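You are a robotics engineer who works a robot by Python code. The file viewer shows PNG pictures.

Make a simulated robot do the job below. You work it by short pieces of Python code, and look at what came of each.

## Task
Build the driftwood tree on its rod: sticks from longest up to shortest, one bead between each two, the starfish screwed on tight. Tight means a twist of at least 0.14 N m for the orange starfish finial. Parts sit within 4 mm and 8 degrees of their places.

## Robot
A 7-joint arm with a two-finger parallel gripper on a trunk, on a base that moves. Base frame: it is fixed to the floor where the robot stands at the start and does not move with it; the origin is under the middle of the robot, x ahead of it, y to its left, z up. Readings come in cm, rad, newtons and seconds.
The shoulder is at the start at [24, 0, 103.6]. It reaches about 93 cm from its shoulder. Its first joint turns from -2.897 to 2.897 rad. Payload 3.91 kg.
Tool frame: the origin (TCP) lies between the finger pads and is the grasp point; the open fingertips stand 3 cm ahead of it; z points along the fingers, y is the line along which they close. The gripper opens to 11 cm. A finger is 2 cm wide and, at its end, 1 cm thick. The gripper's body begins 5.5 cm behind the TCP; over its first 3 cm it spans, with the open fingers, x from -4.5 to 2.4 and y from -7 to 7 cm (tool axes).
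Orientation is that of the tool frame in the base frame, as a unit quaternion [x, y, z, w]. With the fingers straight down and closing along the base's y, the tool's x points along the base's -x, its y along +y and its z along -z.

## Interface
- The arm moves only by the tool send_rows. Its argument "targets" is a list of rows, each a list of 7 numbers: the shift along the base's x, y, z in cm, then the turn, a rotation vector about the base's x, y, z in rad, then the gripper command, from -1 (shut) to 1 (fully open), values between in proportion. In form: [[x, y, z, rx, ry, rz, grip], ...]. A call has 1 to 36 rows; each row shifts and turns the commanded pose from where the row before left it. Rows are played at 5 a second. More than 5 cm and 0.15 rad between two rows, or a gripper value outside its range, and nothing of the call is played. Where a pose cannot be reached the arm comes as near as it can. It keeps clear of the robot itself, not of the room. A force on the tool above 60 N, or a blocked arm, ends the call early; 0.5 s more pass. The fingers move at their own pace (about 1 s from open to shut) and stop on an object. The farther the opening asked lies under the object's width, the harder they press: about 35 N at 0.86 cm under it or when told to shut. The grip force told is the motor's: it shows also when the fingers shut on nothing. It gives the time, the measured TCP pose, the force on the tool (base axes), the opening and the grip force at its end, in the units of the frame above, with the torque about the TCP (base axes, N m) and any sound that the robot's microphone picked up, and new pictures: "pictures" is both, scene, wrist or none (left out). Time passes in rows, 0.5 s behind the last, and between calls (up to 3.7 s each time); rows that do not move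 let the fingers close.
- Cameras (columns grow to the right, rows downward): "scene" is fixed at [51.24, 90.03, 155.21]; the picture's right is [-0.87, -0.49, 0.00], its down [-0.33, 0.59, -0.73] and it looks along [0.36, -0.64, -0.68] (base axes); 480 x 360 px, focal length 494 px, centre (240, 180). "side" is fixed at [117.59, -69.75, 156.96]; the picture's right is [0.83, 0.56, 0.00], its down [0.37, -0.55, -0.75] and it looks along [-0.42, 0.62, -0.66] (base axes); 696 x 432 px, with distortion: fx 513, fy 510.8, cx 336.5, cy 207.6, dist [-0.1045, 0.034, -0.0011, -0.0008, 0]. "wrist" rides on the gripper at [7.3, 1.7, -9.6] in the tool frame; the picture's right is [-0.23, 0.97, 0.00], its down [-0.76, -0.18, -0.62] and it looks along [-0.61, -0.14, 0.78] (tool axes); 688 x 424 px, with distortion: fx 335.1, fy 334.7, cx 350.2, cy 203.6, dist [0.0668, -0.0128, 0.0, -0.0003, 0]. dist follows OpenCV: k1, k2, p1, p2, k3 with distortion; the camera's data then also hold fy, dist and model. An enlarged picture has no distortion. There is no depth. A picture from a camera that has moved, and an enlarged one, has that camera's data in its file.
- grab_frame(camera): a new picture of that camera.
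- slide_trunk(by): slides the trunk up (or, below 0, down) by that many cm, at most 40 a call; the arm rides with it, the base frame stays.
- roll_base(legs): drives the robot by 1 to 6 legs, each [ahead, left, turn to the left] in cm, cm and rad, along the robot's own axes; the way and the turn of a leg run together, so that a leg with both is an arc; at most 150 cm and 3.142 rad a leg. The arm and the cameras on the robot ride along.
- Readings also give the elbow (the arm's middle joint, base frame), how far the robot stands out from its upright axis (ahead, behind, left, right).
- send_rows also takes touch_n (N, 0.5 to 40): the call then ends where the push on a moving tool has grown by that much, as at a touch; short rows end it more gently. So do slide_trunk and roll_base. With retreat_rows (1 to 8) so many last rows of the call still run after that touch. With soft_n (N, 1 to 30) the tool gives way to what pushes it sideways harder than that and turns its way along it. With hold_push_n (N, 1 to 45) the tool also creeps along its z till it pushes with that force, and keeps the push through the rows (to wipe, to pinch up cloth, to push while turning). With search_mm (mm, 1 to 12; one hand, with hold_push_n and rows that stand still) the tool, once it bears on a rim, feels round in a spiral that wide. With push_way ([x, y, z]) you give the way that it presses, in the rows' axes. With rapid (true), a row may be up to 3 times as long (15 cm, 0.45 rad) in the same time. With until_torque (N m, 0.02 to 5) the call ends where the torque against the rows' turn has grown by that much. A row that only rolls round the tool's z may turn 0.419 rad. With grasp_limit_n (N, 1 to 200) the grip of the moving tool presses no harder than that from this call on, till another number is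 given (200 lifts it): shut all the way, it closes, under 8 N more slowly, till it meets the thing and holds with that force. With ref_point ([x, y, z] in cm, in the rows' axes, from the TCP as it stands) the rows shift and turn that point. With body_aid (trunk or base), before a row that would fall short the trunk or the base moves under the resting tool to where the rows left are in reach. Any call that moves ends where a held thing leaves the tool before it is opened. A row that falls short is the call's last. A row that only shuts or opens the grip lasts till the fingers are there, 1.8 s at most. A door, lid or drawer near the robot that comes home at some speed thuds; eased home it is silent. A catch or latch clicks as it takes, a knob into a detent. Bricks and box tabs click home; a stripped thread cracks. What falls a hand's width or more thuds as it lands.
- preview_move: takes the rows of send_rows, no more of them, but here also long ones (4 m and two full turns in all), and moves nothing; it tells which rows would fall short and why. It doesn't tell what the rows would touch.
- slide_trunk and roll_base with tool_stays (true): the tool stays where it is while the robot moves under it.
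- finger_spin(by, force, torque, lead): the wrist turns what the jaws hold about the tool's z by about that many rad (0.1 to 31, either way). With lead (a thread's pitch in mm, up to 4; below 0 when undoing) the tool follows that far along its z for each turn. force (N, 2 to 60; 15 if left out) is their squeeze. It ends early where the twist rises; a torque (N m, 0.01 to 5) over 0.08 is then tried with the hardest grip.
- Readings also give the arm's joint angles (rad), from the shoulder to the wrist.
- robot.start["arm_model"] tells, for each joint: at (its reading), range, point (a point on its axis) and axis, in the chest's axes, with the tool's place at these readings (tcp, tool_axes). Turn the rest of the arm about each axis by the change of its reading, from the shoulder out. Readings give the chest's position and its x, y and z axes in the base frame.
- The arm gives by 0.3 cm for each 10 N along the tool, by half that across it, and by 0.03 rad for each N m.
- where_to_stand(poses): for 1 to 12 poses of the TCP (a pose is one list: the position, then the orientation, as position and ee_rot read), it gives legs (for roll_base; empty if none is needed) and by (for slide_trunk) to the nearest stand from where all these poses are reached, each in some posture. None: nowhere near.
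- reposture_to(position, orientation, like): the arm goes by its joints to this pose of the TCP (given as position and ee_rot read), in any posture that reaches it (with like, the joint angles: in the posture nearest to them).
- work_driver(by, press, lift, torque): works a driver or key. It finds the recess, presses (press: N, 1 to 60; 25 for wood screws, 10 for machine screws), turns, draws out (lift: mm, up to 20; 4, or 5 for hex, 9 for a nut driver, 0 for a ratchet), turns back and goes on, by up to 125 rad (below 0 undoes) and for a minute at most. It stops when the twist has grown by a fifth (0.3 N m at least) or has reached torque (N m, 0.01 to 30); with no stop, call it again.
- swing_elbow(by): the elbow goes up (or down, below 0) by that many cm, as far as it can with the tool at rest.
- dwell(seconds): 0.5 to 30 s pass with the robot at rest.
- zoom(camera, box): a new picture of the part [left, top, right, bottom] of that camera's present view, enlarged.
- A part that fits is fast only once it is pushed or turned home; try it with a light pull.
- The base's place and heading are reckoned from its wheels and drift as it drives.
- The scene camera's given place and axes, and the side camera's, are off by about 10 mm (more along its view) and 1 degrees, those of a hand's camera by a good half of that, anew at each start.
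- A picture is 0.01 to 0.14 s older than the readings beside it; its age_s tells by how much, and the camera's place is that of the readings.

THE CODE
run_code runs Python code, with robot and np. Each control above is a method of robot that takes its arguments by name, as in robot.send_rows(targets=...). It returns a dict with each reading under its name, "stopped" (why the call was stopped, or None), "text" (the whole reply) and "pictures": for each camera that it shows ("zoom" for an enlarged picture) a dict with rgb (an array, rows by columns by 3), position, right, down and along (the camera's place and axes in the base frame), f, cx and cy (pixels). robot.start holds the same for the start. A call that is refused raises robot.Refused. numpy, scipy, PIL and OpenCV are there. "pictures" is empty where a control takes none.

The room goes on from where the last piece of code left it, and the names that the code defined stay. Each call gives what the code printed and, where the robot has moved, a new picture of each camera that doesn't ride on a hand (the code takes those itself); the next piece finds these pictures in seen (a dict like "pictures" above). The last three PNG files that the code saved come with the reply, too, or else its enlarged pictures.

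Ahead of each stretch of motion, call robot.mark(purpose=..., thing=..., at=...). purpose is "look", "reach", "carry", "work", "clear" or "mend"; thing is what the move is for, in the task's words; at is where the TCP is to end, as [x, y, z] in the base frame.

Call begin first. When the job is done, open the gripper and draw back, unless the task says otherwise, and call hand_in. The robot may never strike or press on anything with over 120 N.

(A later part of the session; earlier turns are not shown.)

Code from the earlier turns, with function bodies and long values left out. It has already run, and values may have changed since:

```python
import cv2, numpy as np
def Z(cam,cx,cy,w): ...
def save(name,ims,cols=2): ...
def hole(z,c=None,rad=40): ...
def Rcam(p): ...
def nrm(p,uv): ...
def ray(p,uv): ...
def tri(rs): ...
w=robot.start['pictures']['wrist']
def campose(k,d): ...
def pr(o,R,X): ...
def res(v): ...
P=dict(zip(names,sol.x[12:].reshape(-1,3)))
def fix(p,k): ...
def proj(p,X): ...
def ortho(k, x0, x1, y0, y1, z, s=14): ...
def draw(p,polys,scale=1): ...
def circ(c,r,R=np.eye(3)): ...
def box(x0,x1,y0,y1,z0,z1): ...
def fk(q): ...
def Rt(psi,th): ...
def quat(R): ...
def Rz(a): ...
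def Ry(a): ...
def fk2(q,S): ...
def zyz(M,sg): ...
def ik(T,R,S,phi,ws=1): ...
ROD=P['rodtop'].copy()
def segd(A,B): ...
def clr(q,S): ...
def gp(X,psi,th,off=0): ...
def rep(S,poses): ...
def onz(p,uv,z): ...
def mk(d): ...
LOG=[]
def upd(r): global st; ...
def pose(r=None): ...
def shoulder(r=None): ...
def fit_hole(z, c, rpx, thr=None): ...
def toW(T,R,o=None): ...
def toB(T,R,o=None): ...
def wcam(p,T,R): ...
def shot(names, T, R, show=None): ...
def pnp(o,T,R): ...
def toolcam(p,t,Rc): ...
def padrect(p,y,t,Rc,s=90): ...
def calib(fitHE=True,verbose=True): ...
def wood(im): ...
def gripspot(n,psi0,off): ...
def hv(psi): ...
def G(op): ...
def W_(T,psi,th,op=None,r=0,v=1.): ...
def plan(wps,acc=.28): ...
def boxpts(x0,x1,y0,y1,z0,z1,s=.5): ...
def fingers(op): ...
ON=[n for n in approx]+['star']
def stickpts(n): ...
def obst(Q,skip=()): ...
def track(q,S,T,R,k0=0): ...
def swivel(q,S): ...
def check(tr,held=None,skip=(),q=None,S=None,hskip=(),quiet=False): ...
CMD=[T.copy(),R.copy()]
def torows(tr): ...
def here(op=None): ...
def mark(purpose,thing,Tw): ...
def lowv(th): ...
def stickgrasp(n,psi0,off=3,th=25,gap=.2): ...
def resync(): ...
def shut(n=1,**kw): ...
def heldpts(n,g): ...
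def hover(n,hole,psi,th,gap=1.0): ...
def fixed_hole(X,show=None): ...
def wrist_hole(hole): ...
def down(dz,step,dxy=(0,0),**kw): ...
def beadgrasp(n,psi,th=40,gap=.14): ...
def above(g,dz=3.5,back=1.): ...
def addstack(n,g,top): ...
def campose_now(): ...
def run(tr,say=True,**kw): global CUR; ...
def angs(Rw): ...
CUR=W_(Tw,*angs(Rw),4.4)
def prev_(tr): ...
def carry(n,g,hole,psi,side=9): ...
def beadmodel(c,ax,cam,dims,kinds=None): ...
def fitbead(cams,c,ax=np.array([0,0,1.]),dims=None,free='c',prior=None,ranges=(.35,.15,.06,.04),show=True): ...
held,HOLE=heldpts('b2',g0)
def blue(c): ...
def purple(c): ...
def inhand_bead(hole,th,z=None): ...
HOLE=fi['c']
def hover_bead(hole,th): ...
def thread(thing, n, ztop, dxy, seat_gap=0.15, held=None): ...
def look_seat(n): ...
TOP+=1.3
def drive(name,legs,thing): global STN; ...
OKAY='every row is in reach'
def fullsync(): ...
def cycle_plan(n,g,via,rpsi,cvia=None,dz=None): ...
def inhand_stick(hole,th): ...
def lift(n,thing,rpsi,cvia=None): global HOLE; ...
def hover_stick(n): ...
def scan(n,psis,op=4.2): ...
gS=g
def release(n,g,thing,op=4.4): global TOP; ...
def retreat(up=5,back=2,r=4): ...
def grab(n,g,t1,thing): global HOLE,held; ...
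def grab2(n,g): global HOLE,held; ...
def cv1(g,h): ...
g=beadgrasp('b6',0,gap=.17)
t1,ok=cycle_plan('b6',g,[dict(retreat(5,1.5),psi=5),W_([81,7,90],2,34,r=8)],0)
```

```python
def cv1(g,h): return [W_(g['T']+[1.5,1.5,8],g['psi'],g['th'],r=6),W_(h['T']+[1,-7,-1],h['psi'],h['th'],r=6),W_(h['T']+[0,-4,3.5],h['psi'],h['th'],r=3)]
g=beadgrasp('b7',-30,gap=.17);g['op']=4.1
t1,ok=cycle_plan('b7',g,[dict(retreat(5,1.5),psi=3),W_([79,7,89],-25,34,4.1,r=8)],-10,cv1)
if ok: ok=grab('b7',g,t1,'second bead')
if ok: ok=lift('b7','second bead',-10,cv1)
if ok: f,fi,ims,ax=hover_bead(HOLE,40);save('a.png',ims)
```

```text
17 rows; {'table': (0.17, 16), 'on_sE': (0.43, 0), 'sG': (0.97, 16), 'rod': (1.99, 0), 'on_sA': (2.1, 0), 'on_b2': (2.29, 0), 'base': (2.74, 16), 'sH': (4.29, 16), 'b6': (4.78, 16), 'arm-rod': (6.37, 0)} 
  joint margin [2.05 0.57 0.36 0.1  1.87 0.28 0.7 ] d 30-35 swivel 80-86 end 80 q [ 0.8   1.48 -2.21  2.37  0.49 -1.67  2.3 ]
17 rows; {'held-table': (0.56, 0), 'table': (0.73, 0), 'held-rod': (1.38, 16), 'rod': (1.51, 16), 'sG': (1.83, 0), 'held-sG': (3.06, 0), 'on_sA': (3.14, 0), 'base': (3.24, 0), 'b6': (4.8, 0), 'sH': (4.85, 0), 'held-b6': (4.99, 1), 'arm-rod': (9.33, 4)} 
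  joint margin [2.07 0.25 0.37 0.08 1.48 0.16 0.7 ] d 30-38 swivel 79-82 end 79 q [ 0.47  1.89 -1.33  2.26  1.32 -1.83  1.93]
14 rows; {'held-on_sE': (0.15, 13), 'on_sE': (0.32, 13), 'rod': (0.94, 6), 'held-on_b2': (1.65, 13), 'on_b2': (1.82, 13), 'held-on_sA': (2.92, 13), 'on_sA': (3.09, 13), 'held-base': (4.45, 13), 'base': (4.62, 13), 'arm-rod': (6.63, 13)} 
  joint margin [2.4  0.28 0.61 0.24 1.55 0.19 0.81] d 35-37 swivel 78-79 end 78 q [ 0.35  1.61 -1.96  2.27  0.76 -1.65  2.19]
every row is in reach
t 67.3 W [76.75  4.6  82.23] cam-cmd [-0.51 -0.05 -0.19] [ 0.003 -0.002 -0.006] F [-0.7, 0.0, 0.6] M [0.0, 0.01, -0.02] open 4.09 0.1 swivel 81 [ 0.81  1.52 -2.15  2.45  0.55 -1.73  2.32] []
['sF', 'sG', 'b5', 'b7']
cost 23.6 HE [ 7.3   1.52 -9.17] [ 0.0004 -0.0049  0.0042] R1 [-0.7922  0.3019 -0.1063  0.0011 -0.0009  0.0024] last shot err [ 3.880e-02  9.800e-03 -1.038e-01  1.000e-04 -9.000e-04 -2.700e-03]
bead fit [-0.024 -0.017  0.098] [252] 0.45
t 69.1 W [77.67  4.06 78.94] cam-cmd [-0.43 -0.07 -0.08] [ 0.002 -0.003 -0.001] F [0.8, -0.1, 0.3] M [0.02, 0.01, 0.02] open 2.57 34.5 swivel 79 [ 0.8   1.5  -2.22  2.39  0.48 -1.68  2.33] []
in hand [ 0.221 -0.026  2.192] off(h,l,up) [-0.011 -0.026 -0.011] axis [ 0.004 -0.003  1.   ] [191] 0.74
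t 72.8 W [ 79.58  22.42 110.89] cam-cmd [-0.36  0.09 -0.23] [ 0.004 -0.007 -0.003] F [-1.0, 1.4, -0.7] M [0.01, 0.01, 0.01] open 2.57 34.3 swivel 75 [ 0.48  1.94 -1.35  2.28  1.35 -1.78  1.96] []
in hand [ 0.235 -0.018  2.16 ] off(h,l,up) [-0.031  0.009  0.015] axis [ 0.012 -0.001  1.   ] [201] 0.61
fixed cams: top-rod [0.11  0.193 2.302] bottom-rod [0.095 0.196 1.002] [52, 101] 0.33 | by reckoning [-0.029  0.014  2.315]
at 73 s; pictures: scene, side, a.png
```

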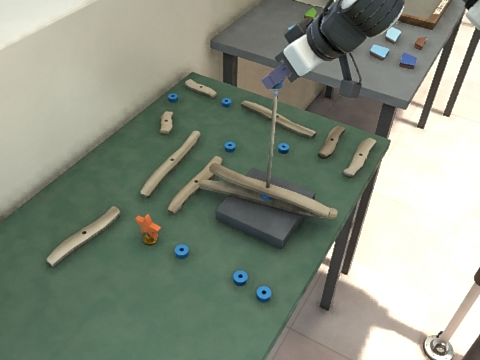

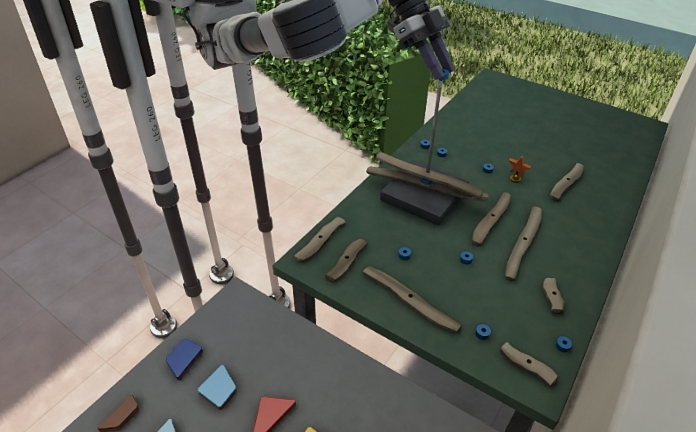

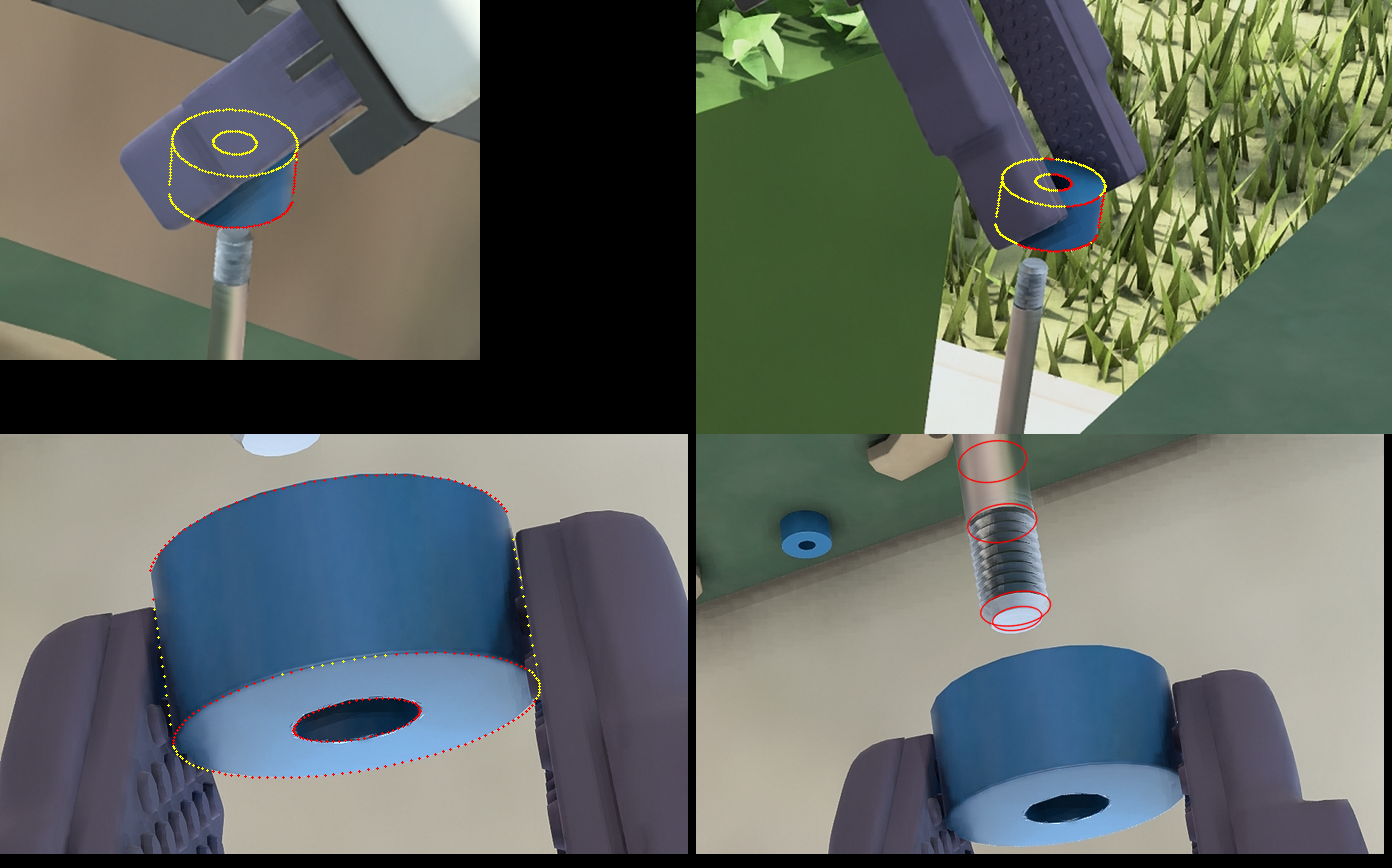

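```python
gS=g
ok=thread('second bead','b7',f['c'][2],ROD[:2]-(f['c']-.65*ax)[:2],held=held);print(ok);look_seat('b7')
if ok:
    release('b7',gS,'second bead')
    g=stickgrasp('sC',92);print(g)
    t1,ok=cycle_plan('sC',g,[W_(CUR['T']+[0,0,3]-4*hv(-10),-8,39,r=3),W_([79,9,92],15,32,r=6),W_([101,9,89],78,25,g['op'],r=9)],45)
```

```text
13 rows; {'held-on_sE': (0.16, 12), 'on_sE': (0.33, 12), 'rod': (0.77, 1), 'held-on_b2': (1.66, 12), 'on_b2': (1.83, 12), 'held-on_sA': (2.93, 12), 'on_sA': (3.1, 12), 'held-base': (4.46, 12), 'base': (4.63, 12), 'arm-rod': (6.67, 12)} 
  joint margin [2.39 0.25 0.59 0.22 1.57 0.26 0.77] d 34-36 swivel 75-75 end 75 q [ 0.34  1.66 -1.98  2.28  0.79 -1.62  2.23]
STOPPED stopped in row 7: the force on the tool changed by as much as was asked; the commanded pos
t 74.8 W [ 79.48  22.24 108.8 ] cam-cmd [-0.35  0.11  0.  ] [ 0.007 -0.004 -0.003] F [0.1, -0.1, 1.6] M [-0.02, 0.0, -0.04] open 2.57 35.8 swivel 74 [ 0.48  1.93 -1.4   2.3   1.31 -1.75  2.  ] []
False
at 75 s; pictures: scene, side, a.png
```

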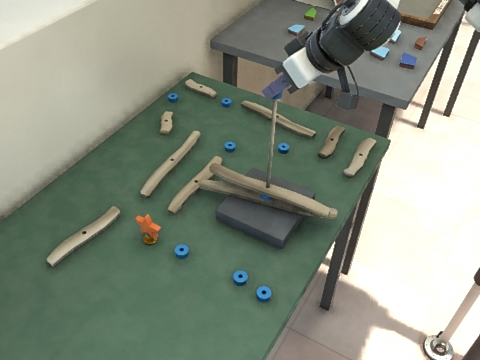

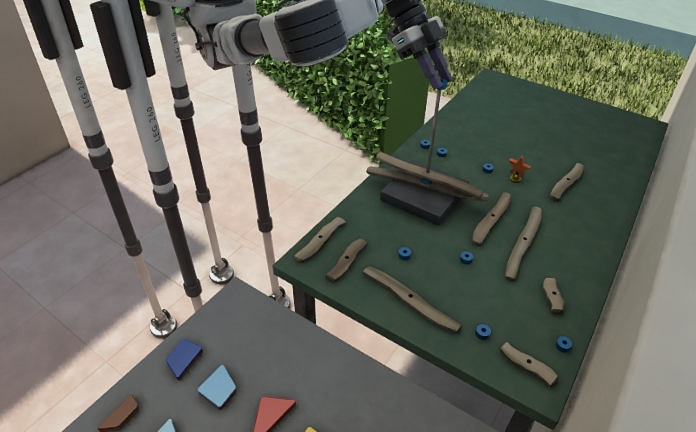

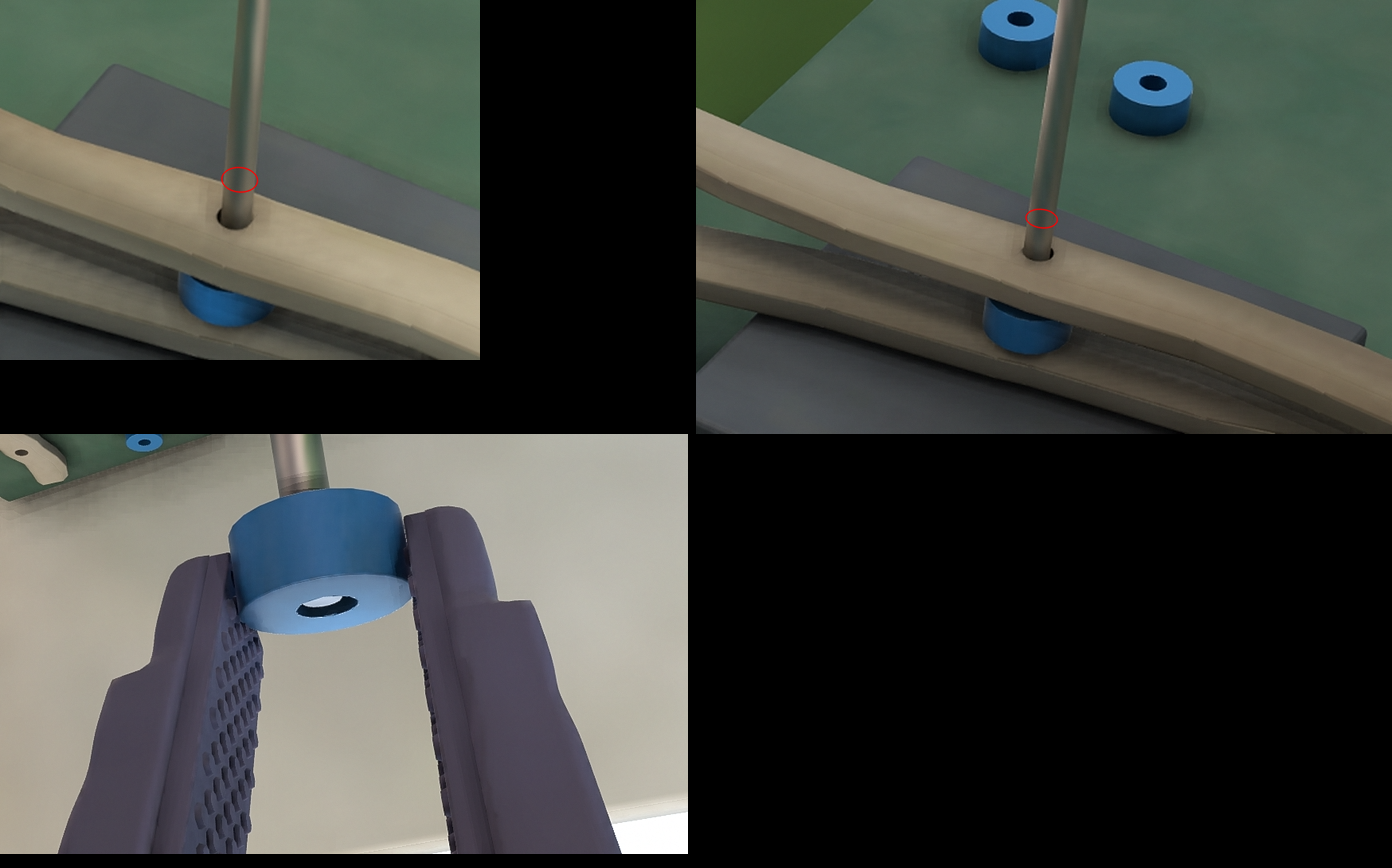

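```python
f,fi,ims,ax=hover_bead(HOLE,40);save('a.png',ims)
save('b.png',[Z('wrist',335,140,115),Z('wrist',345,180,115)])
```

```text
in hand [ 0.236 -0.015  2.158] off(h,l,up) [-0.033  0.011  0.017] axis [ 0.013 -0.001  1.   ] [182] 0.57
fixed cams: top-rod [0.058 0.045 0.134] bottom-rod [ 0.042  0.05  -1.166] [53, 102] 0.35 | by reckoning [-0.132 -0.178  0.008]
at 75 s; pictures: a.png, b.png
```

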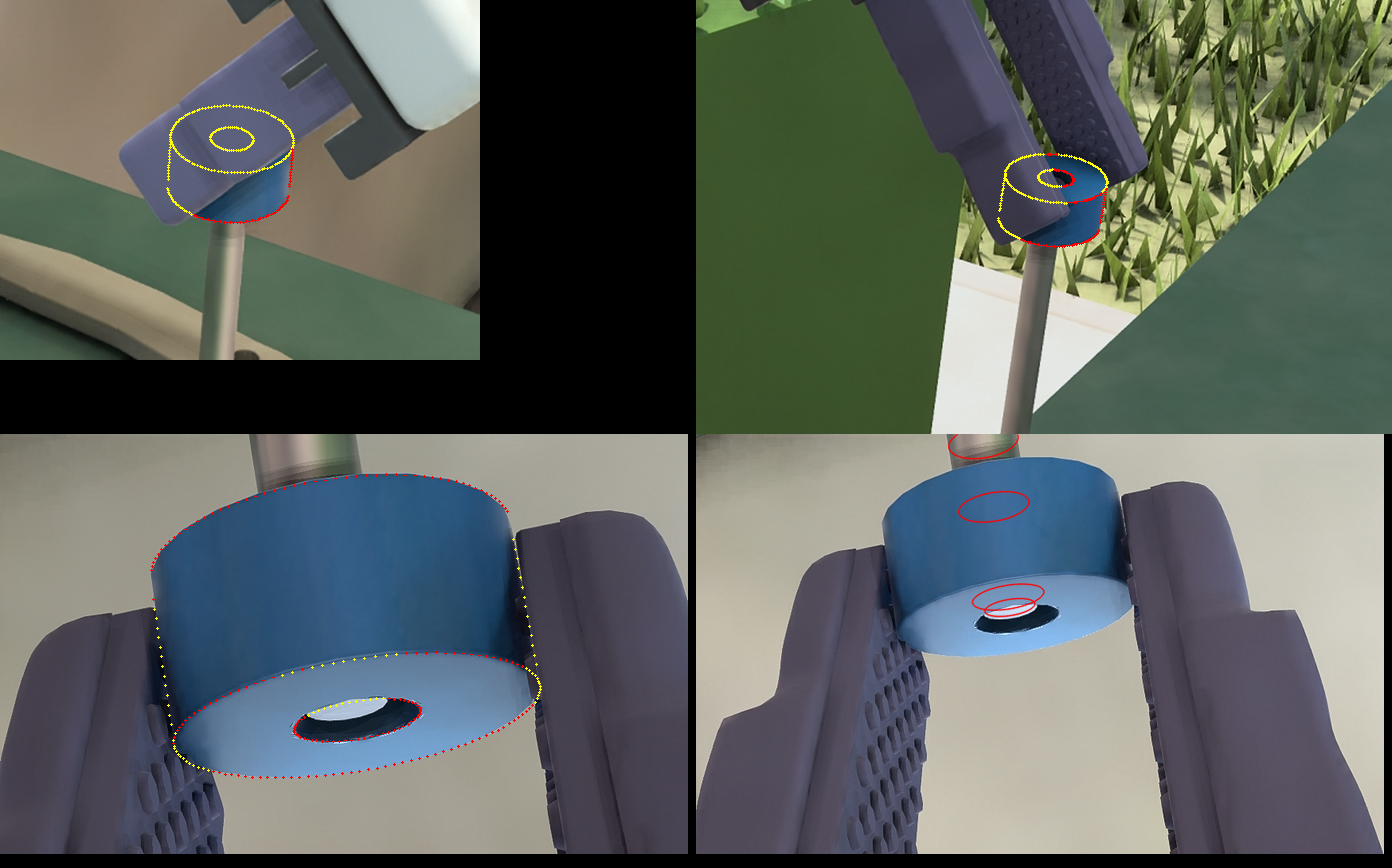

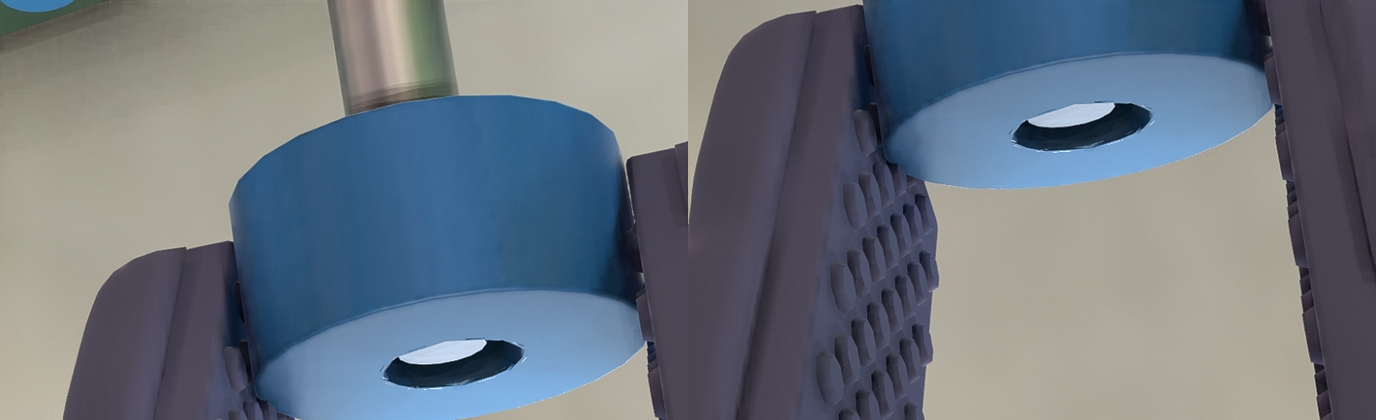

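```python
def thread(thing,n,ztop,dxy,seat_gap=.15,held=None,thru=.5):
    h=1.5 if n[0]=='s' else 1.3;goal=TOP+h+seat_gap;Tg=CUR['T']+[dxy[0],dxy[1],goal-ztop]
    d1=min(ztop-(ROD[2]-thru),ztop-goal)
    t2=plan([W_(CUR['T']+[dxy[0],dxy[1],-d1],CUR['psi'],CUR['th'],0),W_(Tg,CUR['psi'],CUR['th'],v=.5)]) if ztop-goal-d1>.05 else []
    if t2:
        q,b_,jm=check(t2,held,hskip=('rod',),quiet=True);pv=prev_([W_(CUR['T']+[dxy[0],dxy[1],-d1],CUR['psi'],CUR['th'],0)]+t2)
        if pv!=OKAY or b_['rod'][0]<.4: print(pv,b_);return False
    mark('carry',thing,Tg)
    r=down(d1,.45 if d1>1.6 else .25,dxy,touch_n=6)
    if r['stopped'] or np.linalg.norm(r['contact_force'])>5: return False
    if t2: r=run(t2)
    return not r['stopped']
ok=thread('second bead','b7',f['c'][2]-.05,(-.07,-.07),held=held,thru=1.0);print(ok);look_seat('b7')
```

```text
t 76.2 W [ 79.37  22.16 108.  ] cam-cmd [-0.4   0.1   0.28] [ 0.007 -0.01  -0.004] F [2.0, 1.4, 0.6] M [0.08, -0.05, 0.0] open 2.57 35.4 swivel 75 [ 0.48  1.92 -1.42  2.32  1.29 -1.75  2.01] []
t 78.9 W [79.43 22.05 86.62] cam-cmd [-0.33 -0.01  0.11] [ 0.008 -0.008 -0.002] F [2.6, 3.1, 1.4] M [0.04, -0.04, 0.05] open 2.57 34.5 swivel 75 [ 0.34  1.66 -1.99  2.29  0.77 -1.62  2.26] []
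True
at 79 s; pictures: scene, side, a.png
```

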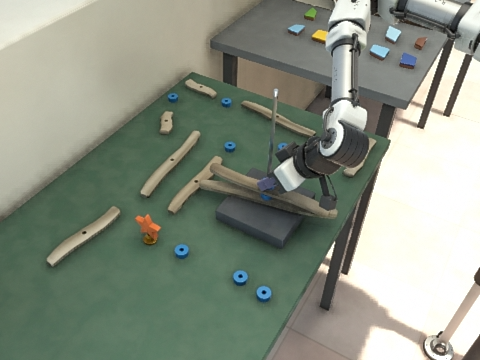

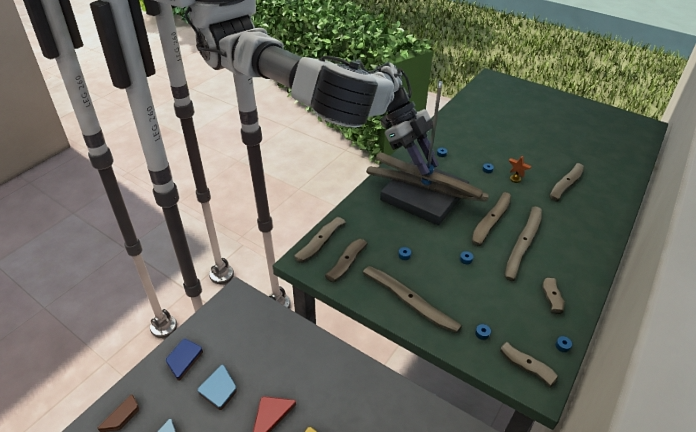

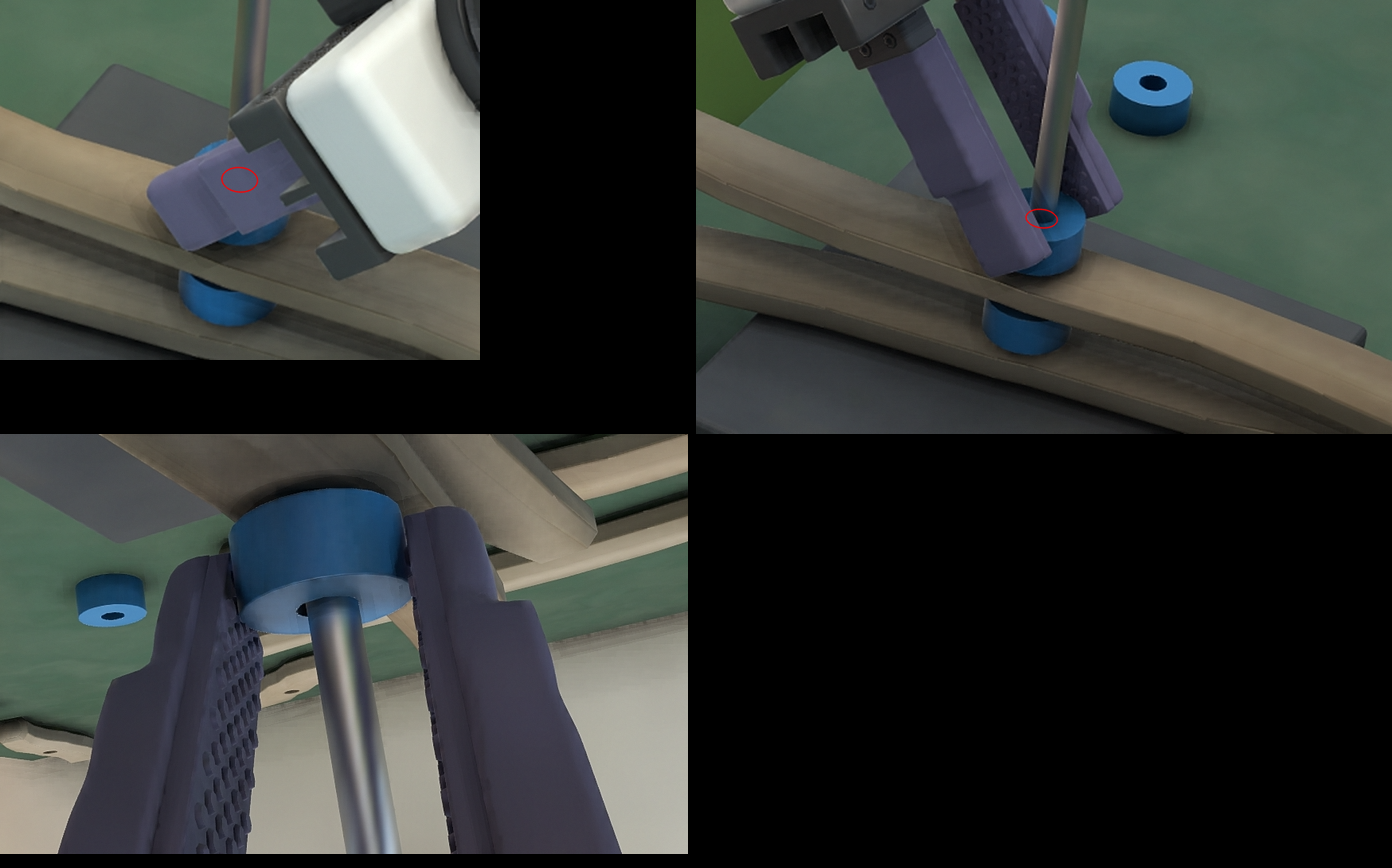

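```python
release('b7',gS,'second bead')
g=stickgrasp('sC',92);print(g)
viaC=lambda:[W_(CUR['T']+[0,0,3]-4*hv(-10),-8,38,r=3),W_([80,9,92],15,30,r=6),W_([101,9,89],78,25,g['op'],r=9)]
for rp in(45,20): t1,ok=cycle_plan('sC',g,viaC(),rp)
```

```text
{'T': array([107.37215332,  16.05466499,  79.15154162]), 'psi': np.float64(89.0), 'th': 25, 'op': np.float64(5.253959493773749), 'r': 0, 'v': 1.0}
28 rows; {'table': (0.2, 27), 'on_b7': (0.6, 0), 'on_sE': (0.69, 0), 'rod': (1.09, 5), 'on_b2': (2.21, 0), 'on_sA': (3.39, 0), 'sD': (3.65, 27), 'base': (4.88, 0), 'arm-rod': (7.03, 0)} 
  joint margin [1.88 0.17 0.55 0.06 0.79 0.36 0.76] d 29-68 swivel 56-79 end 79 q [ 0.34  1.43 -1.85  0.88  2.06 -1.07 -1.18]
18 rows; {'held-table': (0.6, 0), 'table': (0.8, 0), 'held-rod': (1.42, 17), 'rod': (2.64, 17), 'arm-rod': (16.15, 7)} 
  joint margin [ 1.8  -0.31  0.72  0.3   0.62  0.91  1.83] d 37-68 swivel 43-79 end 43 q [ 1.05  2.47 -1.4   2.27  2.2  -0.73  0.45]
13 rows; {'held-on_b7': (0.16, 12), 'on_b7': (1.4, 12), 'held-on_sE': (1.44, 12), 'on_sE': (1.64, 12), 'rod': (1.65, 6), 'held-on_b2': (2.95, 12), 'on_b2': (3.86, 12), 'held-on_sA': (4.21, 12), 'on_sA': (4.41, 12), 'arm-rod': (6.07, 12)} 
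  joint margin [ 1.83 -0.39  0.33  0.18  0.68  1.3   1.59] d 33-37 swivel 28-42 end 40 q [ 0.47  2.22 -2.23  2.36  0.98 -0.48  1.42]
every row is in reach
28 rows; {'table': (0.2, 27), 'on_b7': (0.6, 0), 'on_sE': (0.69, 0), 'rod': (1.09, 5), 'on_b2': (2.21, 0), 'on_sA': (3.39, 0), 'sD': (3.65, 27), 'base': (4.88, 0), 'arm-rod': (7.03, 0)} 
  joint margin [1.88 0.17 0.55 0.06 0.79 0.36 0.76] d 29-68 swivel 56-79 end 79 q [ 0.34  1.43 -1.85  0.88  2.06 -1.07 -1.18]
20 rows; {'held-table': (0.6, 0), 'table': (0.8, 0), 'held-rod': (1.42, 19), 'rod': (2.64, 19), 'arm-rod': (14.2, 8)} 
  joint margin [ 1.82 -0.57  0.72  0.28  0.61  0.91  1.83] d 36-68 swivel 26-79 end 26 q [ 1.    2.74 -1.42  2.29  2.21 -0.68  0.98]
13 rows; {'held-on_b7': (0.19, 12), 'on_b7': (1.41, 12), 'held-on_sE': (1.44, 12), 'on_sE': (1.64, 12), 'rod': (1.65, 6), 'held-on_b2': (2.95, 12), 'on_b2': (3.86, 12), 'held-on_sA': (4.21, 12), 'on_sA': (4.41, 12), 'arm-rod': (6.07, 12)} 
  joint margin [ 1.88 -0.63  0.22  0.16  0.66  1.35  0.96] d 33-36 swivel 20-33 end 33 q [ 0.22  2.31 -2.34  2.38  0.98 -0.64  2.04]
every row is in reach
at 80 s; pictures: scene, side
```

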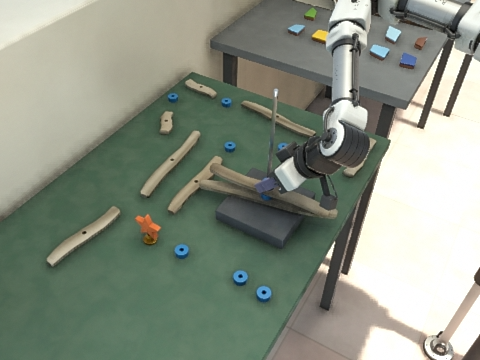

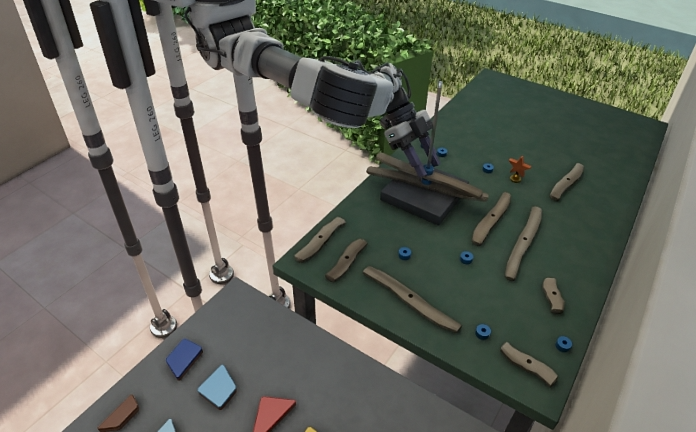

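```python
viaC=[W_(CUR['T']+[0,0,3.5]-4.6*hv(-10),-8,36,r=3),W_([79,9,92],12,29,r=6),W_([101,9,89],78,25,g['op'],r=9)]
t1,ok=cycle_plan('sC',g,viaC,52)
if ok: ok=grab('sC',g,t1,'third stick')
if ok: ok=lift('sC','third stick',52)
if ok: X=hover_stick('sC')
```

```text
28 rows; {'table': (0.2, 27), 'on_b7': (0.6, 0), 'on_sE': (0.71, 0), 'rod': (1.51, 0), 'on_b2': (2.23, 0), 'on_sA': (3.41, 0), 'sD': (3.65, 27), 'base': (4.9, 0), 'arm-rod': (7.01, 0)} 
  joint margin [1.87 0.22 0.59 0.04 0.82 0.36 0.76] d 29-68 swivel 61-81 end 81 q [ 0.35  1.42 -1.82  0.88  2.03 -1.08 -1.17]
18 rows; {'held-table': (0.58, 0), 'table': (0.78, 0), 'held-rod': (1.42, 17), 'rod': (2.64, 17), 'arm-rod': (16.71, 7)} 
  joint margin [ 1.82 -0.19  0.75  0.32  0.65  0.89  1.84] d 37-68 swivel 50-81 end 50 q [ 1.03  2.35 -1.39  2.25  2.15 -0.81  0.33]
13 rows; {'held-on_b7': (0.22, 12), 'on_b7': (1.41, 12), 'held-on_sE': (1.44, 12), 'on_sE': (1.64, 12), 'rod': (1.65, 6), 'held-on_b2': (2.94, 12), 'on_b2': (3.86, 12), 'held-on_sA': (4.21, 12), 'on_sA': (4.41, 12), 'arm-rod': (6.07, 12)} 
  joint margin [ 1.84 -0.22  0.41  0.21  0.72  1.22  1.9 ] d 34-37 swivel 39-50 end 46 q [ 0.57  2.15 -2.16  2.33  1.1  -0.49  1.1 ]
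every row is in reach
t 84.8 W [106.98  15.01  83.74] cam-cmd [-0.37 -0.04  0.09] [ 0.01   0.003 -0.006] F [-1.3, -0.7, -0.1] M [-0.03, -0.01, -0.01] open 5.27 0.1 swivel 85 [ 0.42  1.46 -1.73  0.99  1.97 -1.14 -1.09] []
['sC', 'sD', 'b1']
cost 28.4 HE [ 7.31  1.5  -9.18] [-0.     -0.006   0.0044] R1 [-7.694e-01  3.251e-01 -7.630e-02  1.700e-03 -7.000e-04  1.900e-03] last shot err [ 0.0144  0.0117  0.14    0.0063  0.0025 -0.001 ]
t 87.1 W [107.11  15.91  79.23] cam-cmd [-0.25 -0.13  0.22] [ 0.009  0.006 -0.006] F [0.7, -0.7, 0.0] M [0.01, -0.03, -0.02] open 2.57 34.6 swivel 84 [ 0.37  1.39 -1.76  0.9   1.97 -1.1  -1.14] []
in hand [-2.742  0.009  3.303] off(h,l,up) [ 0.079 -0.041 -0.   ] ellipse [ 50.  115.4] 81.8 0.24
t 91.2 W [ 78.6   18.8  111.47] cam-cmd [-0.17 -0.23  0.14] [ 0.011  0.004 -0.001] F [0.3, -0.7, -0.3] M [0.03, -0.03, 0.02] open 2.57 35.2 swivel 81 [ 0.9   1.88 -1.22  2.26  1.81 -1.24  0.56] []
in hand [-2.755  0.007  3.309] off(h,l,up) [ 0.014 -0.003  0.   ] ellipse [ 49.9 115.6] 81.8 0.24
fixed cams [np.True_, np.True_] top-rod [ 0.084 -0.045  2.703] [0.014 0.014] | by reckoning [0.011 0.01  2.5  ]
at 91 s; pictures: scene, side, a.png
```

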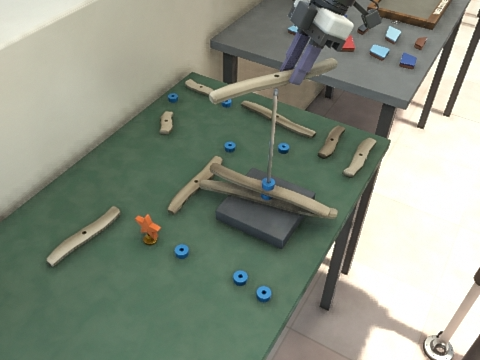

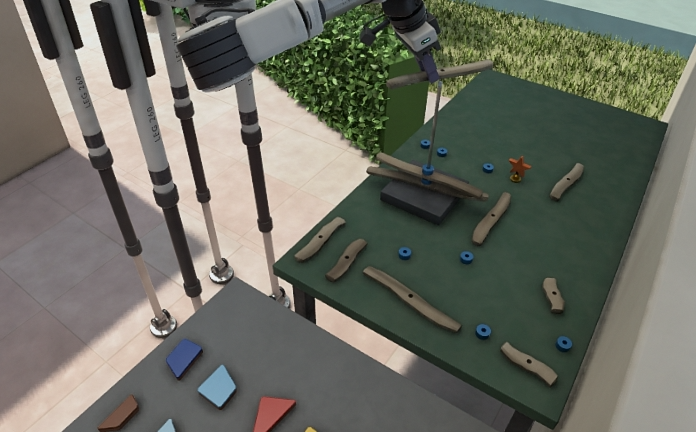

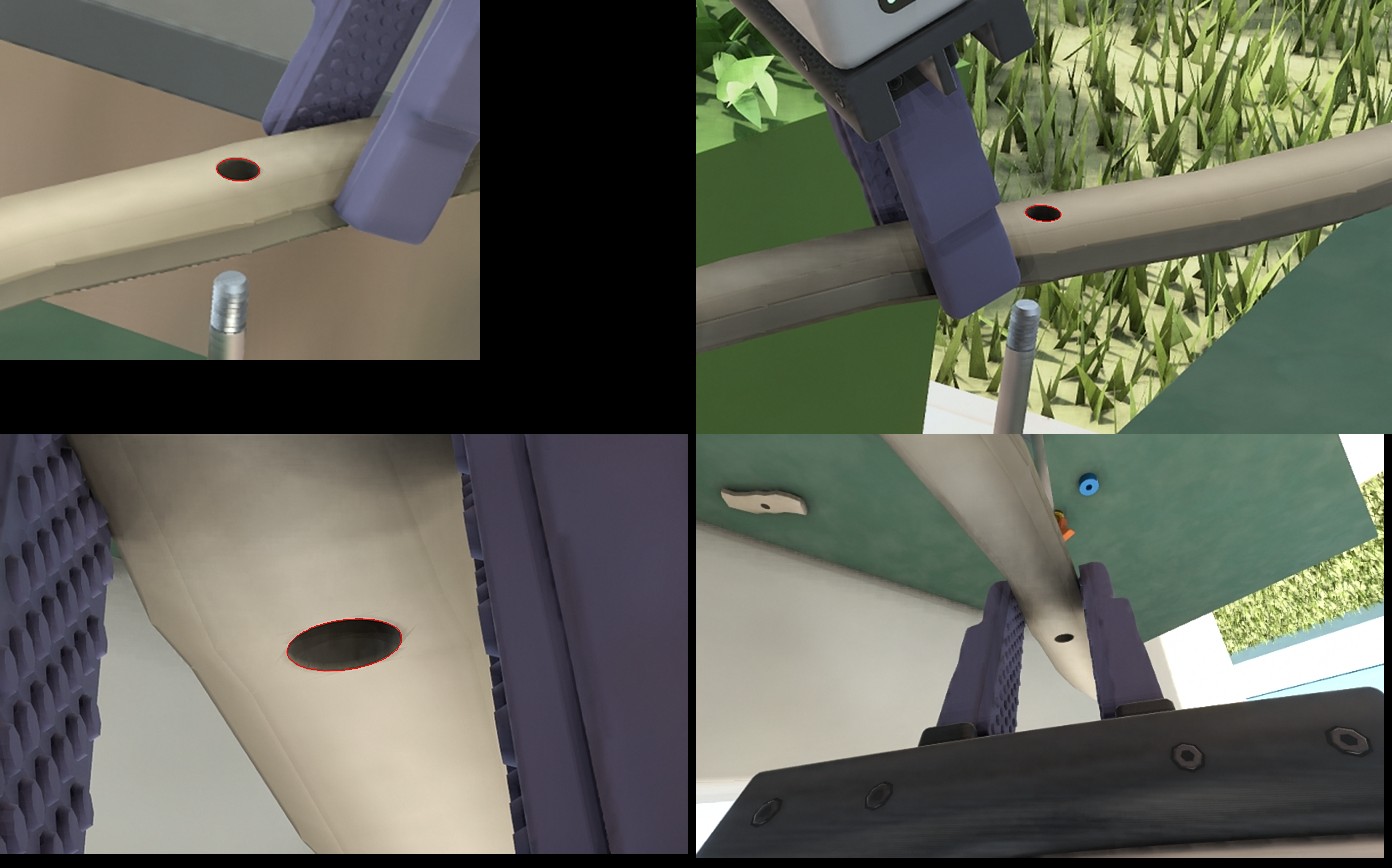

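```python
gS=g
ok=thread('third stick','sC',X[2],ROD[:2]-X[:2],held=held);print(ok)
if ok:
    look_seat('sC');import shutil;shutil.copy('a.png','b.png')
    release('sC',gS,'third stick')
    g=beadgrasp('b6',25,gap=.17)
    t1,ok=cycle_plan('b6',g,[retreat(5,2),W_([82,5,90],33,33,r=8)],15)
if ok: ok=grab('b6',g,t1,'third bead')
if ok: ok=lift('b6','third bead',15)
if ok: f,fi,ims,ax=hover_bead(HOLE,40);save('a.png',ims)
```

```text
t 93.1 W [ 78.47  18.99 108.22] cam-cmd [-0.22 -0.08  0.1 ] [ 0.008  0.003 -0.002] F [-0.1, -0.1, -1.3] M [0.01, 0.02, 0.03] open 2.57 35.1 swivel 80 [ 0.9   1.86 -1.3   2.3   1.73 -1.19  0.59] []
t 95.8 W [78.46 18.9  88.02] cam-cmd [-0.22 -0.17  0.11] [ 0.01   0.001 -0.003] F [0.2, -0.2, 0.2] M [0.0, 0.0, -0.05] open 2.57 35.1 swivel 81 [ 0.82  1.63 -1.83  2.35  1.13 -1.    0.76] []
True
17 rows; {'table': (0.17, 16), 'on_sC': (0.71, 0), 'rod': (1.96, 0), 'on_sE': (1.99, 0), 'on_b7': (2.17, 0), 'sG': (2.48, 16), 'sF': (3.24, 16), 'sH': (3.24, 16), 'on_b2': (4.49, 0), 'on_sA': (4.76, 0), 'arm-rod': (6.38, 0)} 
  joint margin [1.49 0.46 0.51 0.13 1.62 0.99 2.18] d 31-38 swivel 80-90 end 90 q [ 1.34  1.35 -2.06  2.23  0.59 -0.79  0.82]
17 rows; {'held-table': (0.57, 0), 'table': (0.74, 0), 'held-rod': (1.38, 16), 'rod': (1.51, 16), 'sG': (3.03, 0), 'sH': (3.77, 0), 'sF': (4.1, 0), 'arm-rod': (17.61, 6)} 
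  joint margin [1.52 0.16 0.52 0.1  1.42 0.62 1.47] d 31-38 swivel 72-89 end 72 q [ 0.72  2.   -1.29  2.37  1.36 -1.37  1.53]
13 rows; {'held-on_sC': (0.15, 12), 'on_sC': (0.32, 12), 'rod': (0.94, 6), 'held-on_b7': (1.65, 12), 'on_b7': (1.82, 12), 'held-on_sE': (2.95, 12), 'on_sE': (3.12, 12), 'held-on_b2': (4.45, 12), 'on_b2': (4.62, 12), 'arm-rod': (8.03, 12)} 
  joint margin [2.14 0.17 0.63 0.12 1.52 0.64 1.17] d 31-33 swivel 71-73 end 73 q [ 0.55  1.73 -1.93  2.41  0.68 -1.32  1.83]
every row is in reach
t 99.5 W [84.46  0.44 82.49] cam-cmd [-0.3  -0.13  0.07] [ 0.003 -0.     0.   ] F [0.4, 0.2, -0.2] M [-0.03, 0.0, -0.01] open 4.37 0.0 swivel 89 [ 1.39  1.41 -2.01  2.31  0.65 -0.81  0.82] []
['sF', 'b5', 'b6', 'b8']
cost 31.5 HE [ 7.3   1.49 -9.17] [-0.0004 -0.0061  0.0036] R1 [-7.614e-01  3.400e-01 -5.230e-02  1.600e-03 -7.000e-04  1.700e-03] last shot err [ 0.052   0.0631  0.1004 -0.0009 -0.001   0.0037]
bead fit [-0.014 -0.051 -0.126] [245] 0.54
t 101.7 W [85.34  1.01 79.1 ] cam-cmd [-0.29  0.07  0.3 ] [ 0.006 -0.007  0.002] F [0.9, -0.1, -0.6] M [0.0, -0.03, 0.01] open 2.43 35.0 swivel 90 [ 1.37  1.34 -2.06  2.23  0.57 -0.78  0.81] []
in hand [ 0.337 -0.033  2.184] off(h,l,up) [-0.104 -0.033 -0.078] axis [ 0.014 -0.003  1.   ] [193] 0.54
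t 105.6 W [ 79.69  21.85 111.36] cam-cmd [-0.35  0.03  0.18] [ 0.004 -0.005  0.001] F [-0.3, 0.3, -0.8] M [-0.02, 0.01, -0.01] open 2.43 35.1 swivel 80 [ 0.68  1.87 -1.25  2.38  1.3  -1.51  1.51] []
in hand [ 0.335 -0.037  2.192] off(h,l,up) [ 0.006 -0.004 -0.005] axis [ 0.016 -0.001  1.   ] [196] 0.63
fixed cams: top-rod [0.132 0.161 2.458] bottom-rod [0.111 0.157 1.158] [46, 65] 0.43 | by reckoning [ 7.000e-03 -2.000e-03  2.295e+00]
at 106 s; pictures: scene, side, b.png, a.png
```

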